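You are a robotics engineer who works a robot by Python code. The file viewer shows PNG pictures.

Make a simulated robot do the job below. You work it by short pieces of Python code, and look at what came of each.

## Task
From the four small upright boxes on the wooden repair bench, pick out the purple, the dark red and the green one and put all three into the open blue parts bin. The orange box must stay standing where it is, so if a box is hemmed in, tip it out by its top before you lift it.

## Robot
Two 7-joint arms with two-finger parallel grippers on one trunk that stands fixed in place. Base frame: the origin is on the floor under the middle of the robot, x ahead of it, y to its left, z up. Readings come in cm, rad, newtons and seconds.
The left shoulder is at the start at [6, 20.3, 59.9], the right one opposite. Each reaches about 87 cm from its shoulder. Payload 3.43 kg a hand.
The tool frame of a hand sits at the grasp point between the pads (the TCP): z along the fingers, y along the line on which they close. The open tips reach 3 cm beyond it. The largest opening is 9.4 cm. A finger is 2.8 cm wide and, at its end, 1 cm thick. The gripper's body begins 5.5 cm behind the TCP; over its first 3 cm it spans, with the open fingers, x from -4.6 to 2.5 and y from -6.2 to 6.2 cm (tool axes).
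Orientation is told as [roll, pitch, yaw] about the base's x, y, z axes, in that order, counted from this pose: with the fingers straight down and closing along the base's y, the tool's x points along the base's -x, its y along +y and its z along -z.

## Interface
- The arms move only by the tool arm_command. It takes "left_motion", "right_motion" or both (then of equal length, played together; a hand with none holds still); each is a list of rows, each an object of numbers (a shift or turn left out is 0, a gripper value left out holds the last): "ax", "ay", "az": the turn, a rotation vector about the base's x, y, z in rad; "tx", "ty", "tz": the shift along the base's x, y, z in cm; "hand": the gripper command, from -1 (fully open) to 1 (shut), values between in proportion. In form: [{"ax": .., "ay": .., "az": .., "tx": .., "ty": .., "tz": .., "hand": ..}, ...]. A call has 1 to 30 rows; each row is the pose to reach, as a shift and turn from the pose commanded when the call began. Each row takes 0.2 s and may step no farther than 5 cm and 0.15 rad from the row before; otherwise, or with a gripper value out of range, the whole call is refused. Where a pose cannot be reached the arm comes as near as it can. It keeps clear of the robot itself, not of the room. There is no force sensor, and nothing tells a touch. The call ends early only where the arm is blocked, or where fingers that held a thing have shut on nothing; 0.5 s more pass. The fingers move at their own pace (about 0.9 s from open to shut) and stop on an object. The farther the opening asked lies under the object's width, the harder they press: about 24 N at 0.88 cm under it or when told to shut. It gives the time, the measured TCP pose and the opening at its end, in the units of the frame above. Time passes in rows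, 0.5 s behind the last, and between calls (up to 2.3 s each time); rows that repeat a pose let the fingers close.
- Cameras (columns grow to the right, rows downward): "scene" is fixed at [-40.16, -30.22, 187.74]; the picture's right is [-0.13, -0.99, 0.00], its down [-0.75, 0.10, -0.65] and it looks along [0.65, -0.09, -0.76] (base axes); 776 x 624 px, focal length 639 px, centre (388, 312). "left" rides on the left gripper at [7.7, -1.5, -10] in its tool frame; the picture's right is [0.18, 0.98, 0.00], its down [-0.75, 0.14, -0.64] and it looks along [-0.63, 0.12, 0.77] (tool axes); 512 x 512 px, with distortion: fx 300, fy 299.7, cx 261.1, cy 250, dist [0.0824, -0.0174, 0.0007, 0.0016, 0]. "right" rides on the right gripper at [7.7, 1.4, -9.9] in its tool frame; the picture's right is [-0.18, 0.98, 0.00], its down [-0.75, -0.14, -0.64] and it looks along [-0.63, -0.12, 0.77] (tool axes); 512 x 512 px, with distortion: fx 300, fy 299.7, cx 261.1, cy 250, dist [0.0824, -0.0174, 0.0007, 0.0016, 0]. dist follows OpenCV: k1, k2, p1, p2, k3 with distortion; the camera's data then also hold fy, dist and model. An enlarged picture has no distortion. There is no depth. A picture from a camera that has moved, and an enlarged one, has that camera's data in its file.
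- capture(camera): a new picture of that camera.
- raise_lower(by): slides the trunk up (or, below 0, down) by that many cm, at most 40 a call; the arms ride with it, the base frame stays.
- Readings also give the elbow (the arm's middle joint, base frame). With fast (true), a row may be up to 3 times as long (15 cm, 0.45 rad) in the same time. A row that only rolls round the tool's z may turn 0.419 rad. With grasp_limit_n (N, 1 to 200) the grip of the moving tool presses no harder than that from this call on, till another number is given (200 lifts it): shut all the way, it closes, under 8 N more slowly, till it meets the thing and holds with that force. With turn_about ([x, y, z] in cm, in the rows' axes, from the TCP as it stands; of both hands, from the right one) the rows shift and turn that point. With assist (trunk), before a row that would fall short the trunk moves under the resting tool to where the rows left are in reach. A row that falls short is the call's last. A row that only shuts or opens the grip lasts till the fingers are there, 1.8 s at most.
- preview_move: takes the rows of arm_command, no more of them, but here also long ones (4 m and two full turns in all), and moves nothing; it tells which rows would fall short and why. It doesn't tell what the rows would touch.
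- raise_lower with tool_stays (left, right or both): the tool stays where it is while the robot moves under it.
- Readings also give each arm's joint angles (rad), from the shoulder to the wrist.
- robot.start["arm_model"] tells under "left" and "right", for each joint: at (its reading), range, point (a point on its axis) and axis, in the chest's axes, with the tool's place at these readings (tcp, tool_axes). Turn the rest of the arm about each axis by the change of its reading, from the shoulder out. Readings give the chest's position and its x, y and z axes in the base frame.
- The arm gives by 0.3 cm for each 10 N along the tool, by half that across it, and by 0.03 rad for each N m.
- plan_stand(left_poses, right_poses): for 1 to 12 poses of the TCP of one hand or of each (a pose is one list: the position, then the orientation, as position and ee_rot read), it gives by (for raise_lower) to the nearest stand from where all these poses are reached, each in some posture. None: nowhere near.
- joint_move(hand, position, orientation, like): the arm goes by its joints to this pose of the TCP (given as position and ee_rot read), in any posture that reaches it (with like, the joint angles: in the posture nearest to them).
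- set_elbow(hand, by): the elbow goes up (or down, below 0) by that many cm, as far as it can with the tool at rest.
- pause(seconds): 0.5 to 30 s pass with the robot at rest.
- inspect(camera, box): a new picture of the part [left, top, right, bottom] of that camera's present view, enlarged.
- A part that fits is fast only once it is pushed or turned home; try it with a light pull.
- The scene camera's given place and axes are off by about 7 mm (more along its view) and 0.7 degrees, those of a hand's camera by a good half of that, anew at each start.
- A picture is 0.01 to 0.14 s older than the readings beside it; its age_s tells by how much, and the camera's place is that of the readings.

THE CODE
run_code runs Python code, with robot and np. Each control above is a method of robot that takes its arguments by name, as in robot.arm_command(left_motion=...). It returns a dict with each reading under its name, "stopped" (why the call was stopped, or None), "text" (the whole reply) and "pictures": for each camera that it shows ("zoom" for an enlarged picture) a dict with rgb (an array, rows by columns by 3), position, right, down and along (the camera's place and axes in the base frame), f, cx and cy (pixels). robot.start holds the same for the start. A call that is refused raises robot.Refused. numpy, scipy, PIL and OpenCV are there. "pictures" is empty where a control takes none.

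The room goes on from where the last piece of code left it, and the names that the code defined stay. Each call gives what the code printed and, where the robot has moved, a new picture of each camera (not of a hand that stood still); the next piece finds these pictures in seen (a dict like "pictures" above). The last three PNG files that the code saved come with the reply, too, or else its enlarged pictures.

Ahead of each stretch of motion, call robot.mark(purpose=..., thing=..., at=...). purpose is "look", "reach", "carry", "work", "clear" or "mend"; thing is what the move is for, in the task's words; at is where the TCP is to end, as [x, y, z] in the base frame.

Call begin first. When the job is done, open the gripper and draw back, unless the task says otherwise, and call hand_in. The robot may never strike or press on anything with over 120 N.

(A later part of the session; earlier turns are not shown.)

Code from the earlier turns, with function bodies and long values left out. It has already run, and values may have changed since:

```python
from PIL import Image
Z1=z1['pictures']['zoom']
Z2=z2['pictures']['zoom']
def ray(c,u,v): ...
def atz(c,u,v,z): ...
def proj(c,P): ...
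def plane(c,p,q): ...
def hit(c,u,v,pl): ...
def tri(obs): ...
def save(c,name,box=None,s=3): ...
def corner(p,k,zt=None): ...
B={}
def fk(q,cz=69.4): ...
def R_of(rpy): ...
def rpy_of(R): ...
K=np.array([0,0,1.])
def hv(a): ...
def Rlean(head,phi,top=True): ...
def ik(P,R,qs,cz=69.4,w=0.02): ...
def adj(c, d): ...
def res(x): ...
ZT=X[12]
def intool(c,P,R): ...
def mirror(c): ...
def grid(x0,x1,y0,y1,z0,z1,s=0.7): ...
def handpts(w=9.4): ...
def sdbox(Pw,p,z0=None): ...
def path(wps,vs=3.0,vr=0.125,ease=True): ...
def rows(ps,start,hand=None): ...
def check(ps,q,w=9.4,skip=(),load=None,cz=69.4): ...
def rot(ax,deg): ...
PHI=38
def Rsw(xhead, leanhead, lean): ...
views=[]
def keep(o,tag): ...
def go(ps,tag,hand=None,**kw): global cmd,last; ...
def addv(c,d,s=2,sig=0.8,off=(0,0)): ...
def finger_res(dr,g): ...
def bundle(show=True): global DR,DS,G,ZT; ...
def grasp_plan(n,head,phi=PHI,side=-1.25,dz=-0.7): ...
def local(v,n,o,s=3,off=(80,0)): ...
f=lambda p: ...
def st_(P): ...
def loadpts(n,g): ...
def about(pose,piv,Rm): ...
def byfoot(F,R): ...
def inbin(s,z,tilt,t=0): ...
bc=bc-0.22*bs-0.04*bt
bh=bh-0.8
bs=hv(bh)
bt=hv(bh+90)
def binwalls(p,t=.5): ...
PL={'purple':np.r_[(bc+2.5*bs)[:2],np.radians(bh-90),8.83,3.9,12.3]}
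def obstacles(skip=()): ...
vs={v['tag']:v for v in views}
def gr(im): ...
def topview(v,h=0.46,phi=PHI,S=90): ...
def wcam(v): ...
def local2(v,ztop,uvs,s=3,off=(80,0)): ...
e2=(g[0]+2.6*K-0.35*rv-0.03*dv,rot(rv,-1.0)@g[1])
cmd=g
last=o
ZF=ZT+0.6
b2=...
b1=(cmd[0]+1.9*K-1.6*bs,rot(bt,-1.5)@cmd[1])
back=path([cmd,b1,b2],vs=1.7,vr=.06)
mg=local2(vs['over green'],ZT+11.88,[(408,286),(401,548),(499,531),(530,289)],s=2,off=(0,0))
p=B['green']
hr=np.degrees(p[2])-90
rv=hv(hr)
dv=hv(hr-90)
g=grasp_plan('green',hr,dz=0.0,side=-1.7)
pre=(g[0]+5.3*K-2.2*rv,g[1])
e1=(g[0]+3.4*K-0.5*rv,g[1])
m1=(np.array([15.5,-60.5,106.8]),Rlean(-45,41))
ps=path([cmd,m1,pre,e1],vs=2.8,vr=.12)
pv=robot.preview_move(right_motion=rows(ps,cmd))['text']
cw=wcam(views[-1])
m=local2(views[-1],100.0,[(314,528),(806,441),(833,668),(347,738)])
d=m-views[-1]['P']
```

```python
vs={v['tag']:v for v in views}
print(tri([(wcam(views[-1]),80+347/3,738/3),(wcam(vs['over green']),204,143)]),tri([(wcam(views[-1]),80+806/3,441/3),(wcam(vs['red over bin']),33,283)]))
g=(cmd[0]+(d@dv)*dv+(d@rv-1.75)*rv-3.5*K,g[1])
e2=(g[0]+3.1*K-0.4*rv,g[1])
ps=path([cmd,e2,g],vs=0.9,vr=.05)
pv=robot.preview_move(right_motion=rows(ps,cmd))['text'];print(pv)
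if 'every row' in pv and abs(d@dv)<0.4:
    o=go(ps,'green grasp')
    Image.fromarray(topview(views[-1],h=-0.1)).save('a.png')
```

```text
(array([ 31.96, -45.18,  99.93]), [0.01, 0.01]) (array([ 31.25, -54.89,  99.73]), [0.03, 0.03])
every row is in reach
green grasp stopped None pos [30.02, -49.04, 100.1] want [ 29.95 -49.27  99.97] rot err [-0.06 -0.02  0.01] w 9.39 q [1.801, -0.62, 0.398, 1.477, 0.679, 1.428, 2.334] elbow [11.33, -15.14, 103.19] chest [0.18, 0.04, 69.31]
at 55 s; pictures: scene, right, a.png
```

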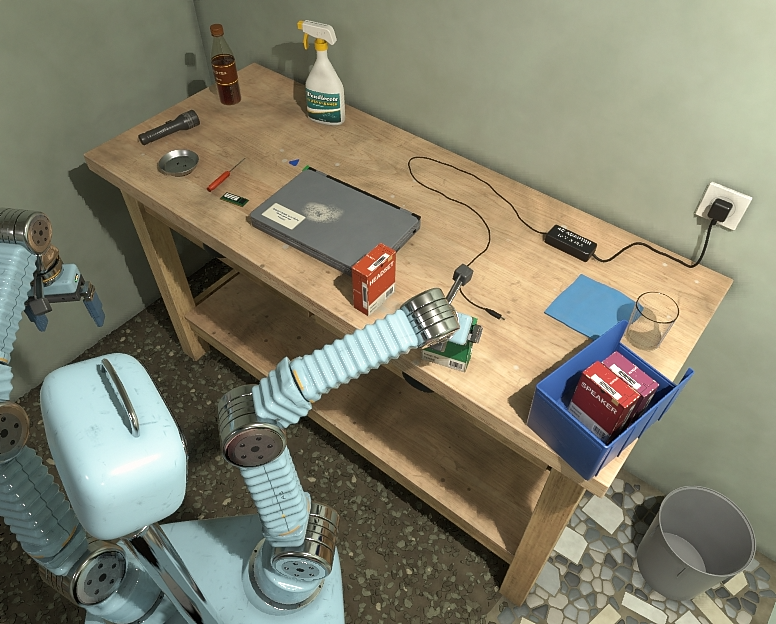

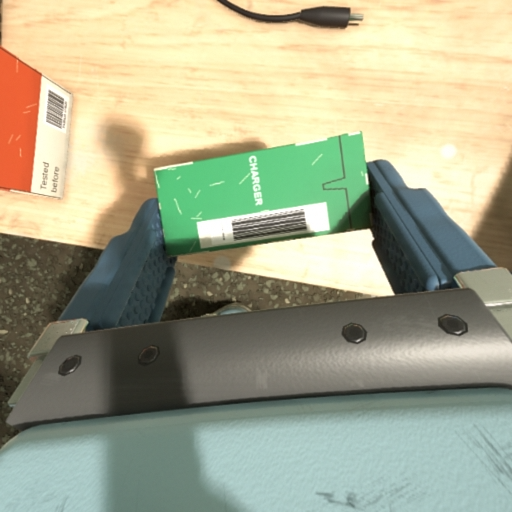

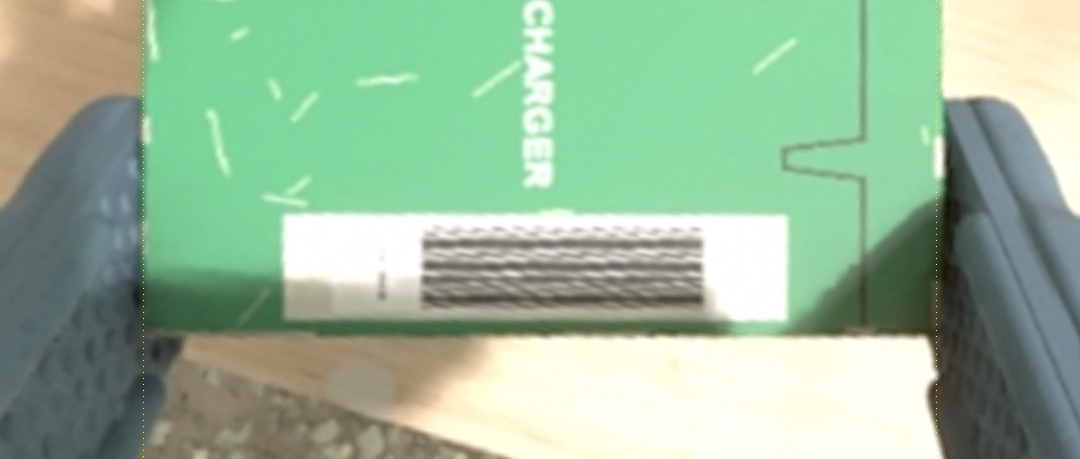

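```python
g=cmd;B['green'][:2]=(g[0]+1.82*rv)[:2];B['green'][4]=3.9
p=B['green'];LD=loadpts('green',g);foot=g[1].T@(np.array([p[0],p[1],ZT])-g[0])
w1=(g[0]+4*K-0.6*rv,Rlean(hr,PHI+2))
w2=(g[0]+11.3*K-4.2*rv+1.8*dv,Rlean(hr-5,PHI+10))
w3=(np.array([18.0,-54.5,113.9]),Rlean(-45,PHI+14))
w4=inbin(-6.9,102.5,16)
ps=path([cmd,w1,w2,w3,w4],vs=2.8,vr=.12)
check(ps,last['right_joint angles'],w=8.8,skip=('green',),load=LD,cz=69.3)
pv=robot.preview_move(right_motion=rows(ps,cmd))['text'];print(pv)
o=go([cmd],'green shut',hand=1,grasp_limit_n=18)
ob_,tab=obstacles(('green',));clr=min(sdbox(LD@R.T+P,b) for P,R in ps for b in ob_.values());print('least clearance',clr)
if 'every row' in pv and 8.4<o['right_width']<9.1 and clr>1.2:
    robot.mark(purpose='carry',thing='green box into the blue parts bin',at=[float(v) for v in inbin(-6.4,ZF,0)[0]])
    o=go(ps,'green over bin',hand=1)
    zz=robot.inspect(camera='scene',box=[520,305,690,475])['pictures']['zoom'];save(zz,'b.png',None,1)
Image.fromarray(np.vstack([topview(v,h=-0.1) for v in views[-2:]])).save('a.png')
```

```text
0 [ 29.88 -49.18 101.06] err 0.00 reach 54.4 [1.44 0.68 1.44 2.35] | fing bench 9.65 | body wL 11.36 | load bench 1.09
1 [ 29.57 -49.02 103.22] err 0.00 reach 55.9 [1.36 0.68 1.49 2.37] | fing bench 11.83 | body wL 11.90 | load bench 3.26
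2 [ 28.86 -48.95 105.87] err 0.00 reach 57.4 [1.27 0.69 1.53 2.4 ] | fing wL 13.03 | body wL 12.80 | load bench 5.92
3 [ 27.72 -48.91 108.36] err 0.00 reach 58.6 [1.2  0.71 1.56 2.43] | fing wL 13.25 | body wL 13.93 | load bench 8.44
4 [ 26.14 -48.89 110.6 ] err 0.00 reach 59.4 [1.15 0.73 1.58 2.45] | fing wL 13.36 | body wL 15.22 | load bench 10.75
5 [ 23.98 -49.34 112.14] err 0.00 reach 59.8 [1.12 0.75 1.57 2.47] | fing wL 12.74 | body wL 16.17 | load wL 10.40
6 [ 21.89 -50.85 113.08] err 0.00 reach 60.4 [1.08 0.75 1.57 2.48] | fing wL 11.77 | body wL 16.41 | load wL 7.81
7 [ 19.92 -52.66 113.67] err 0.00 reach 61.0 [1.03 0.75 1.57 2.49] | fing wL 11.07 | body wN 16.56 | load wL 5.21
8 [ 17.95 -54.55 113.9 ] err 0.00 reach 61.5 [0.99 0.75 1.57 2.5 ] | fing wL 10.73 | body wN 16.61 | load wL 2.89
9 [ 15.99 -56.47 113.89] err 0.00 reach 61.9 [0.97 0.75 1.55 2.5 ] | fing wN 10.66 | body wN 16.44 | load wN 2.09
10 [ 14.13 -58.49 113.86] err 0.00 reach 62.3 [0.93 0.75 1.54 2.5 ] | fing wN 10.58 | body wN 16.13 | load wN 2.06
11 [ 12.37 -60.59 113.76] err 0.00 reach 62.9 [0.88 0.75 1.53 2.5 ] | fing wN 10.47 | body wN 15.70 | load wN 1.98
12 [ 10.71 -62.77 113.59] err 0.00 reach 63.4 [0.82 0.76 1.52 2.51] | fing wN 10.30 | body wN 15.13 | load wL 1.82
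13 [  9.65 -64.25 113.42] err 0.00 reach 63.8 [0.78 0.77 1.52 2.52] | fing wN 10.14 | body wN 14.68 | load wN 2.26
14 [  9.14 -65.   113.32] err 0.00 reach 64.0 [0.76 0.77 1.51 2.53] | fing wN 10.05 | body wN 14.43 | load wN 2.53
every row is in reach
green shut stopped None pos [29.97, -49.07, 100.21] want [ 29.95 -49.27  99.97] rot err [-0.06 -0.02  0.01] w 8.87 q [1.801, -0.62, 0.4, 1.473, 0.677, 1.429, 2.335] elbow [11.33, -15.14, 103.19] chest [0.17, 0.04, 69.31]
least clearance 1.8242547166688983
green over bin stopped None pos [9.39, -65.01, 113.55] want [  9.14 -65.   113.32] rot err [0.17 0.1  0.11] w 8.86 q [1.761, -0.185, -0.166, 0.73, 0.749, 1.522, 2.543] elbow [6.01, -29.13, 102.79] chest [0.15, -0.0, 69.34]
at 59 s; pictures: scene, right, b.png, a.png
```

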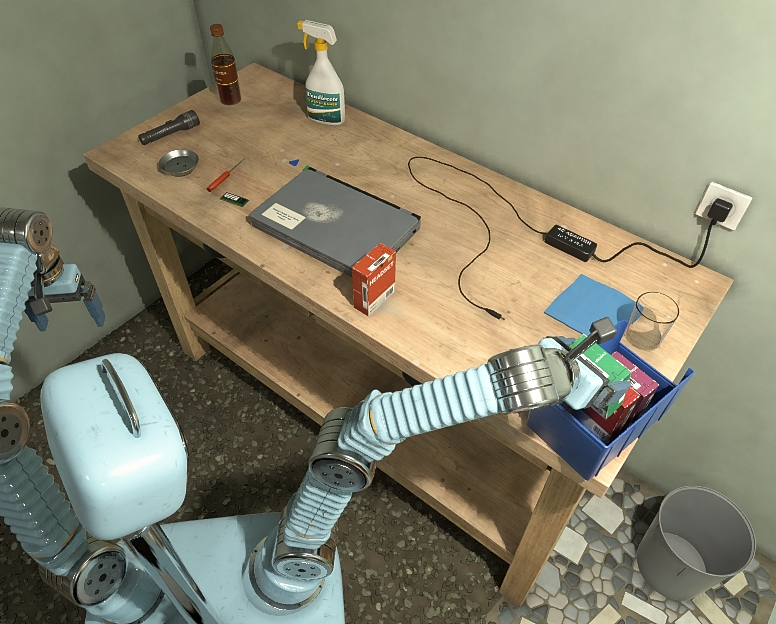

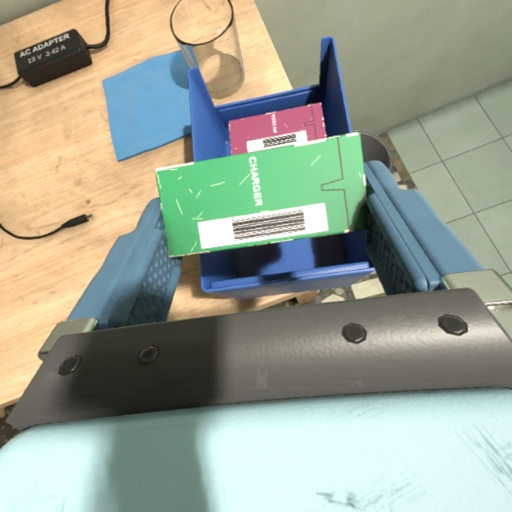

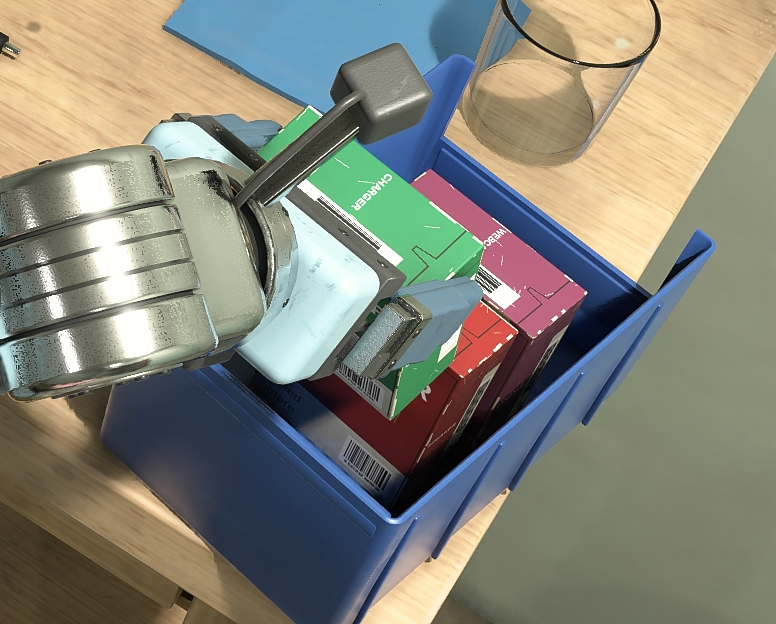

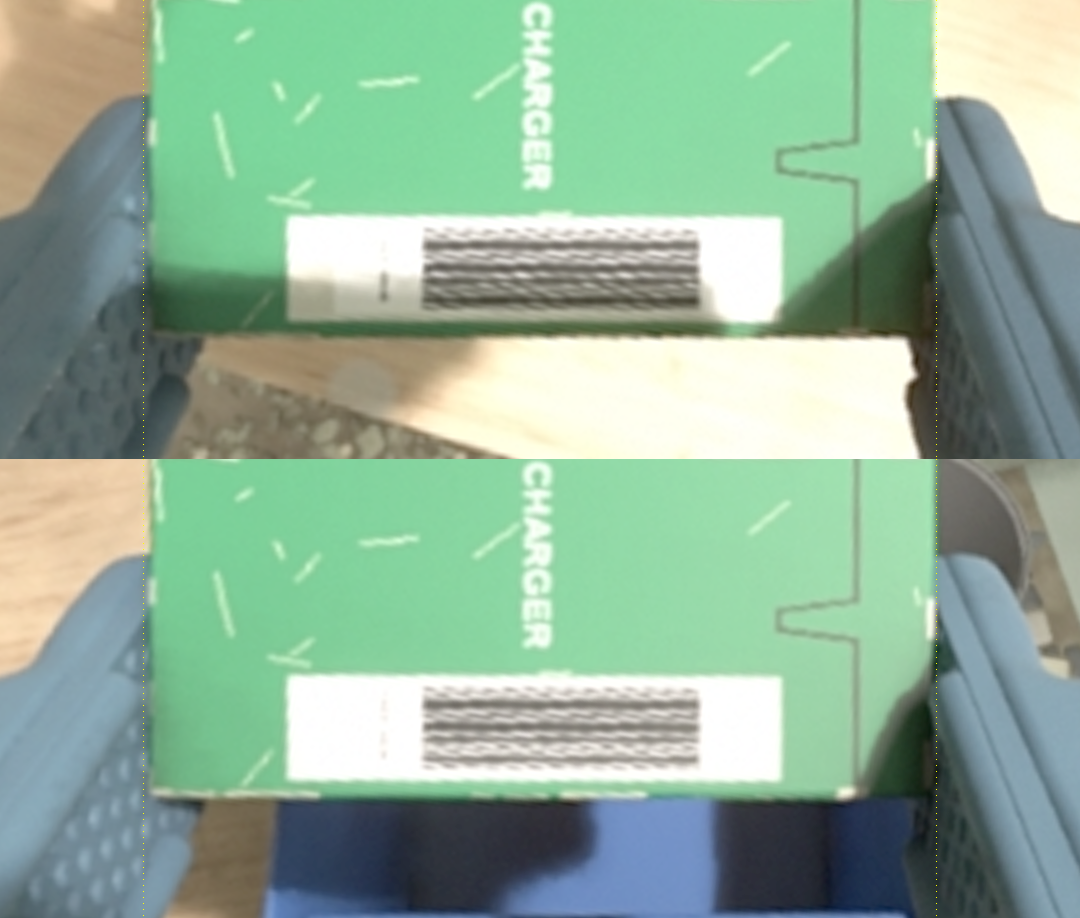

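```python
PL['red'][:2]=(bc-1.65*bs-0.15*bt)[:2]
ps=path([cmd,inbin(-6.95,99.3,13,-.05),inbin(-6.7,95.5,8,-.1),inbin(-6.5,91.8,3,-.1),inbin(-6.4,ZF+0.25,0,-.1)],vs=1.7,vr=.07)+[inbin(-6.4,ZF,0,-.1)]
check(ps,last['right_joint angles'],w=8.8,skip=('green',),load=LD,cz=69.3)
pv=robot.preview_move(right_motion=rows(ps,cmd))['text'];print(pv)
if 'every row' in pv:
    o=go(ps,'green down',hand=1)
    if not o['stopped'] and o['right_position'][2]-cmd[0][2]<0.4:
        END=(np.array([13.5,-53.0,107.5]),Rlean(bh+8,PHI+2))
        robot.mark(purpose='clear',thing='green box',at=[float(v) for v in END[0]])
        o=go([cmd],'green open',hand=-1,grasp_limit_n=200)
Image.fromarray(np.vstack([topview(v,h=-0.1) for v in views[-2:]])).save('a.png')
```

```text
0 [  9.17 -65.07 112.69] err 0.00 reach 63.7 [0.79 0.73 1.49 2.52] | fing wN 9.41 | body wN 13.91 | load wN 2.14
1 [  9.27 -65.27 111.43] err 0.00 reach 63.1 [0.85 0.7  1.47 2.51] | fing wN 8.13 | body wN 12.87 | load red 1.53
2 [  9.43 -65.59 109.88] err 0.00 reach 62.5 [0.91 0.67 1.44 2.5 ] | fing wN 6.57 | body wN 11.57 | load wN 1.43
3 [  9.69 -66.06 108.38] err 0.00 reach 62.1 [0.94 0.63 1.43 2.5 ] | fing wN 5.13 | body wN 10.25 | load red 1.30
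4 [  9.98 -66.56 106.89] err 0.00 reach 61.9 [0.96 0.59 1.43 2.5 ] | fing wR 3.71 | body wN 8.94 | load red 1.17
5 [ 10.26 -67.02 105.39] err 0.00 reach 61.6 [0.99 0.55 1.42 2.51] | fing wR 2.37 | body wN 7.64 | load red 1.07
6 [ 10.54 -67.47 103.89] err 0.00 reach 61.3 [1.01 0.51 1.41 2.52] | fing wR 1.49 | body wN 6.35 | load red 0.98
7 [ 10.77 -67.85 102.36] err 0.00 reach 60.9 [1.04 0.48 1.39 2.52] | fing wR 1.18 | body wN 5.02 | load red 0.90
8 [ 10.91 -68.08 101.33] err 0.00 reach 60.6 [1.07 0.46 1.38 2.52] | fing wR 0.95 | body wN 4.12 | load red 0.86
9 [ 10.98 -68.19 100.82] err 0.00 reach 60.4 [1.08 0.45 1.38 2.52] | fing wN 0.86 | body wN 3.67 | load bench 0.85
10 [ 10.98 -68.19 100.57] err 0.00 reach 60.2 [1.09 0.45 1.37 2.52] | fing wN 0.71 | body wN 3.48 | load bench 0.60
every row is in reach
green down stopped None pos [11.05, -68.21, 100.75] want [ 10.98 -68.19 100.57] rot err [0.04 0.18 0.06] w 8.86 q [1.803, -0.204, 0.089, 1.073, 0.463, 1.384, 2.519] elbow [7.13, -28.92, 102.67] chest [0.15, -0.01, 69.33]
green open stopped None pos [11.1, -68.16, 100.74] want [ 10.98 -68.19 100.57] rot err [ 0.01  0.22 -0.03] w 9.41 q [1.803, -0.206, 0.089, 1.075, 0.461, 1.384, 2.519] elbow [7.13, -28.92, 102.67] chest [0.15, -0.01, 69.34]
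at 62 s; pictures: scene, right, a.png
```

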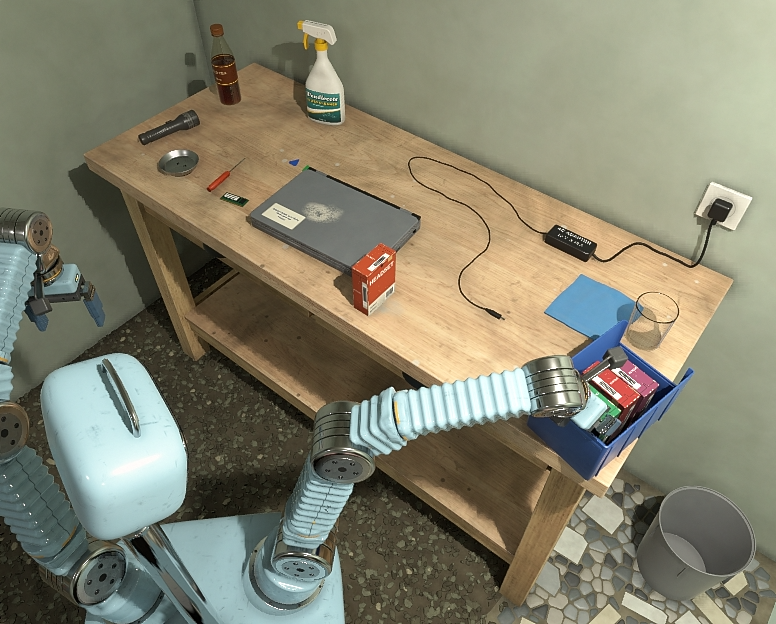

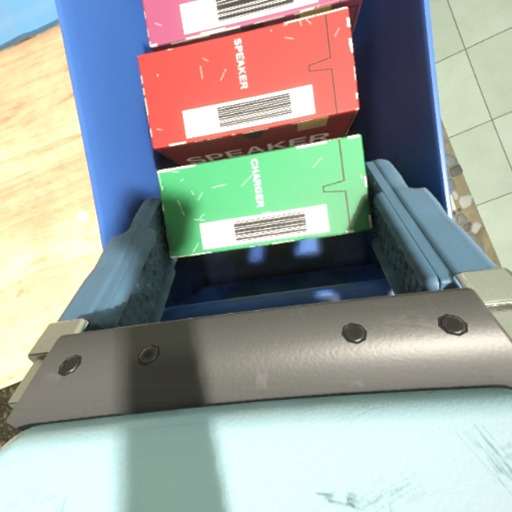

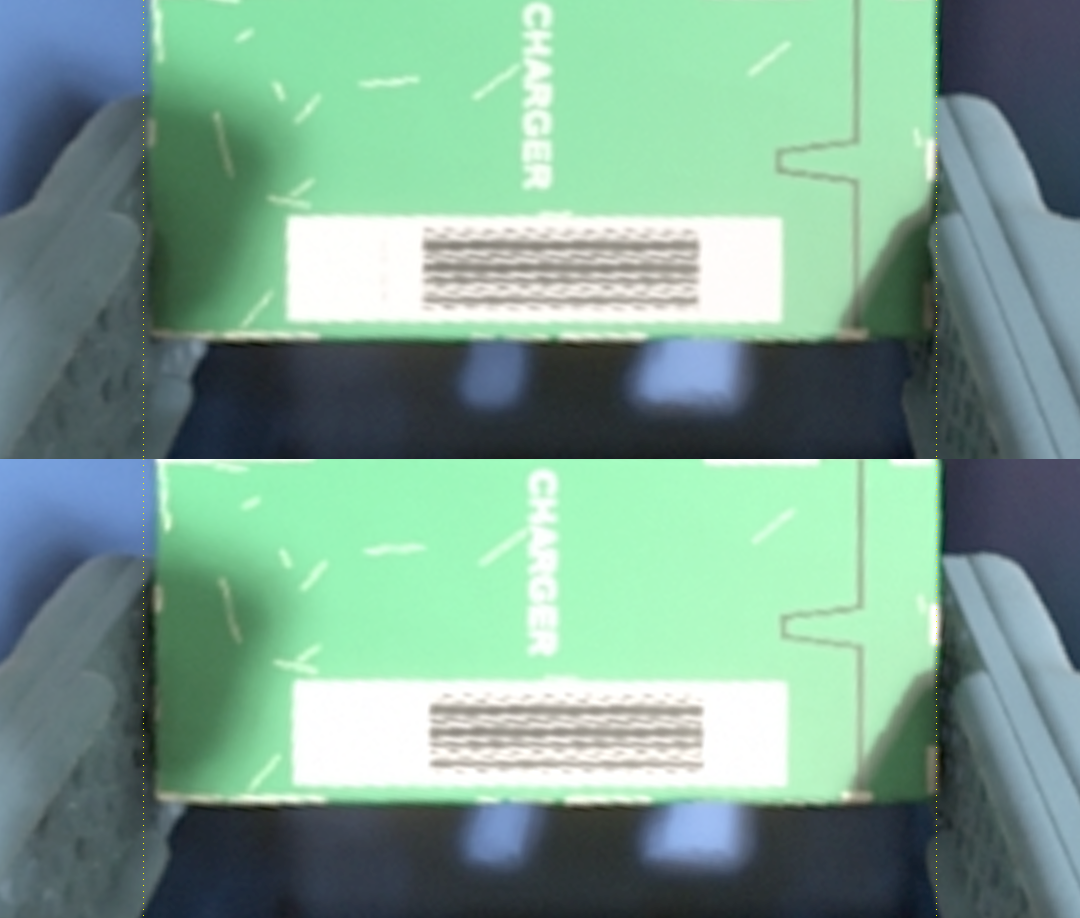

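```python
PL['green']=np.r_[(bc-6.4*bs-0.15*bt)[:2],np.radians(bh-90),8.85,3.9,12.3]
b1=(cmd[0]+2.0*K-0.8*bs-0.05*bt,cmd[1]);b2=(cmd[0]+4.6*K-2.3*bs-0.05*bt,cmd[1]);b3=(cmd[0]+6.5*K-6*bs+0.8*bt,Rlean(bh+1,PHI+1))
ps=path([cmd,b1,b2,b3,END],vs=2.0,vr=.08)
check(ps,last['right_joint angles'],cz=69.3)
pv=robot.preview_move(right_motion=rows(ps,cmd))['text'];print(pv)
if 'every row' in pv:
    o=go(ps,'end')
    e1_=robot.inspect(camera='scene',box=[335,225,495,375])['pictures']['zoom']
    e2_=robot.inspect(camera='scene',box=[510,280,720,500])['pictures']['zoom']
    Image.fromarray(np.hstack([Z1['rgb'],e1_['rgb']])).save('a.png');Image.fromarray(np.hstack([Z2['rgb'],e2_['rgb']])).save('b.png')
```

```text
0 [ 10.83 -67.99 101.26] err 0.00 reach 60.6 [1.06 0.46 1.39 2.52] | fing green 0.25 | body wN 4.17 
1 [ 10.5  -67.51 102.62] err 0.00 reach 61.4 [1.   0.47 1.45 2.53] | fing green 0.27 | body wN 5.60 
2 [ 10.05 -66.83 104.28] err 0.00 reach 62.4 [0.92 0.48 1.51 2.55] | fing green 0.96 | body wN 7.41 
3 [  9.48 -65.74 105.64] err 0.00 reach 62.9 [0.87 0.51 1.57 2.54] | fing wN 2.07 | body wN 9.23 
4 [  8.86 -64.27 106.57] err 0.00 reach 62.8 [0.88 0.54 1.6  2.52] | fing wN 2.97 | body wN 10.89 
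5 [  8.52 -62.54 107.08] err 0.00 reach 62.3 [0.93 0.57 1.61 2.49] | fing wN 3.86 | body wN 12.25 
6 [  8.7  -60.7  107.23] err 0.00 reach 61.5 [1.   0.58 1.61 2.46] | fing wN 4.72 | body wN 13.21 
7 [  9.19 -58.93 107.34] err 0.00 reach 60.7 [1.06 0.59 1.61 2.44] | fing wN 5.53 | body wN 14.00 
8 [  9.97 -57.25 107.42] err 0.00 reach 60.0 [1.1  0.59 1.61 2.43] | fing wN 6.16 | body wN 14.62 
9 [ 10.98 -55.71 107.47] err 0.00 reach 59.4 [1.15 0.59 1.61 2.42] | fing wN 6.62 | body wN 15.07 
10 [ 12.18 -54.29 107.49] err 0.00 reach 58.9 [1.18 0.59 1.61 2.43] | fing wN 6.95 | body wN 15.38 
11 [ 13.05 -53.42 107.5 ] err 0.00 reach 58.5 [1.21 0.59 1.61 2.43] | fing wN 7.10 | body wN 15.53 
12 [ 13.5 -53.  107.5] err 0.00 reach 58.4 [1.22 0.59 1.61 2.44] | fing wN 7.16 | body wN 15.59 
every row is in reach
end stopped None pos [13.7, -52.97, 107.74] want [ 13.5 -53.  107.5] rot err [ 0.02  0.08 -0.2 ] w 9.41 q [1.836, -0.529, -0.007, 1.201, 0.63, 1.634, 2.423] elbow [9.42, -18.23, 103.62] chest [0.17, 0.03, 69.34]
at 65 s; pictures: scene, right, a.png, b.png
```

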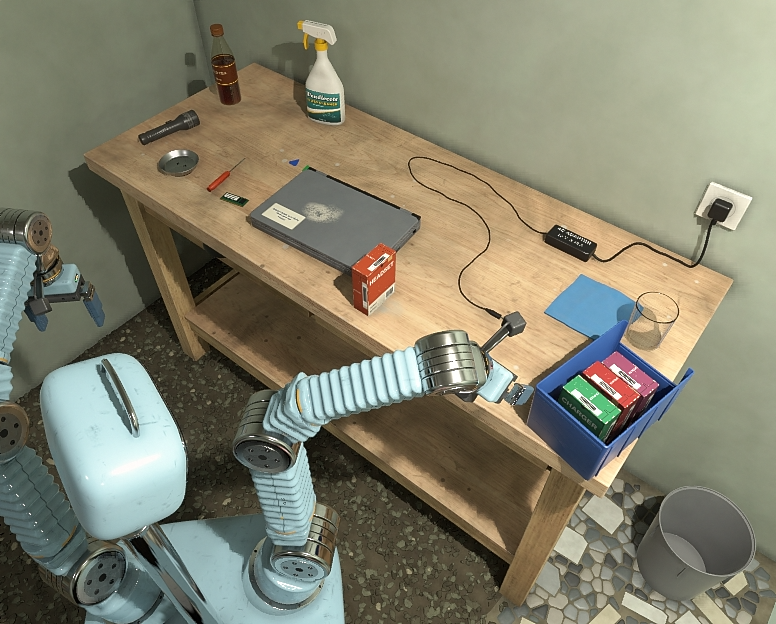

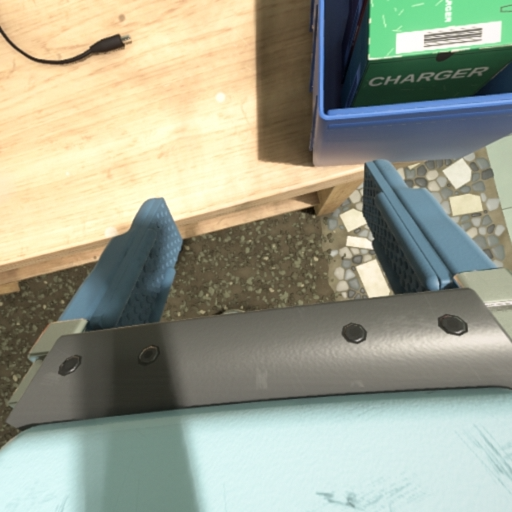

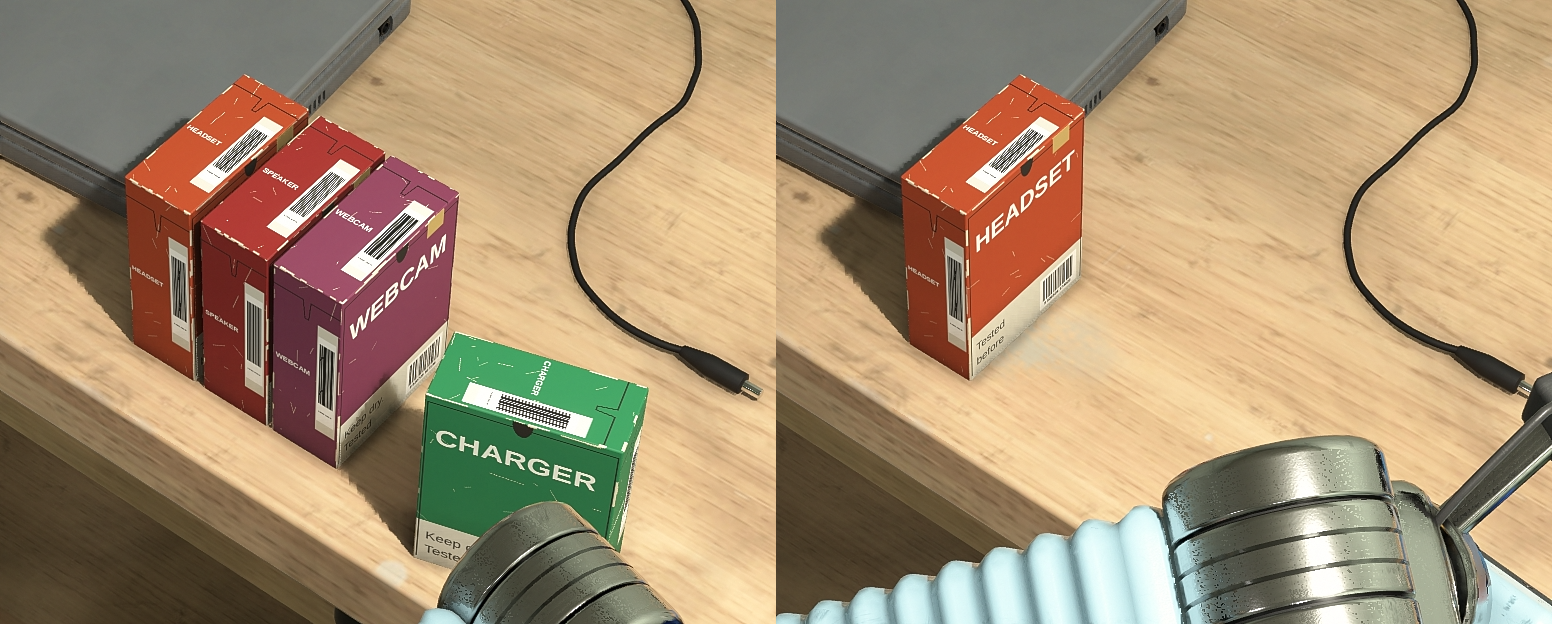

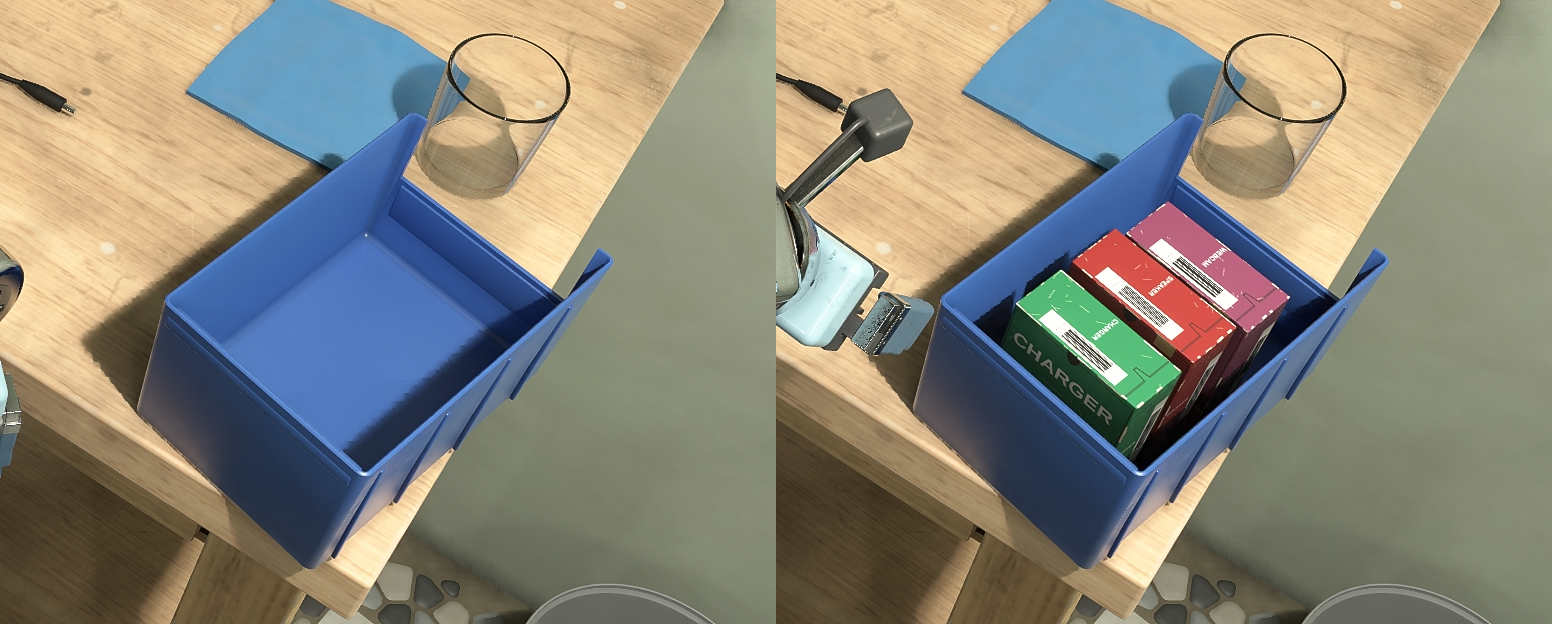

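Request:
hand_in()

```text
Handed in.
```

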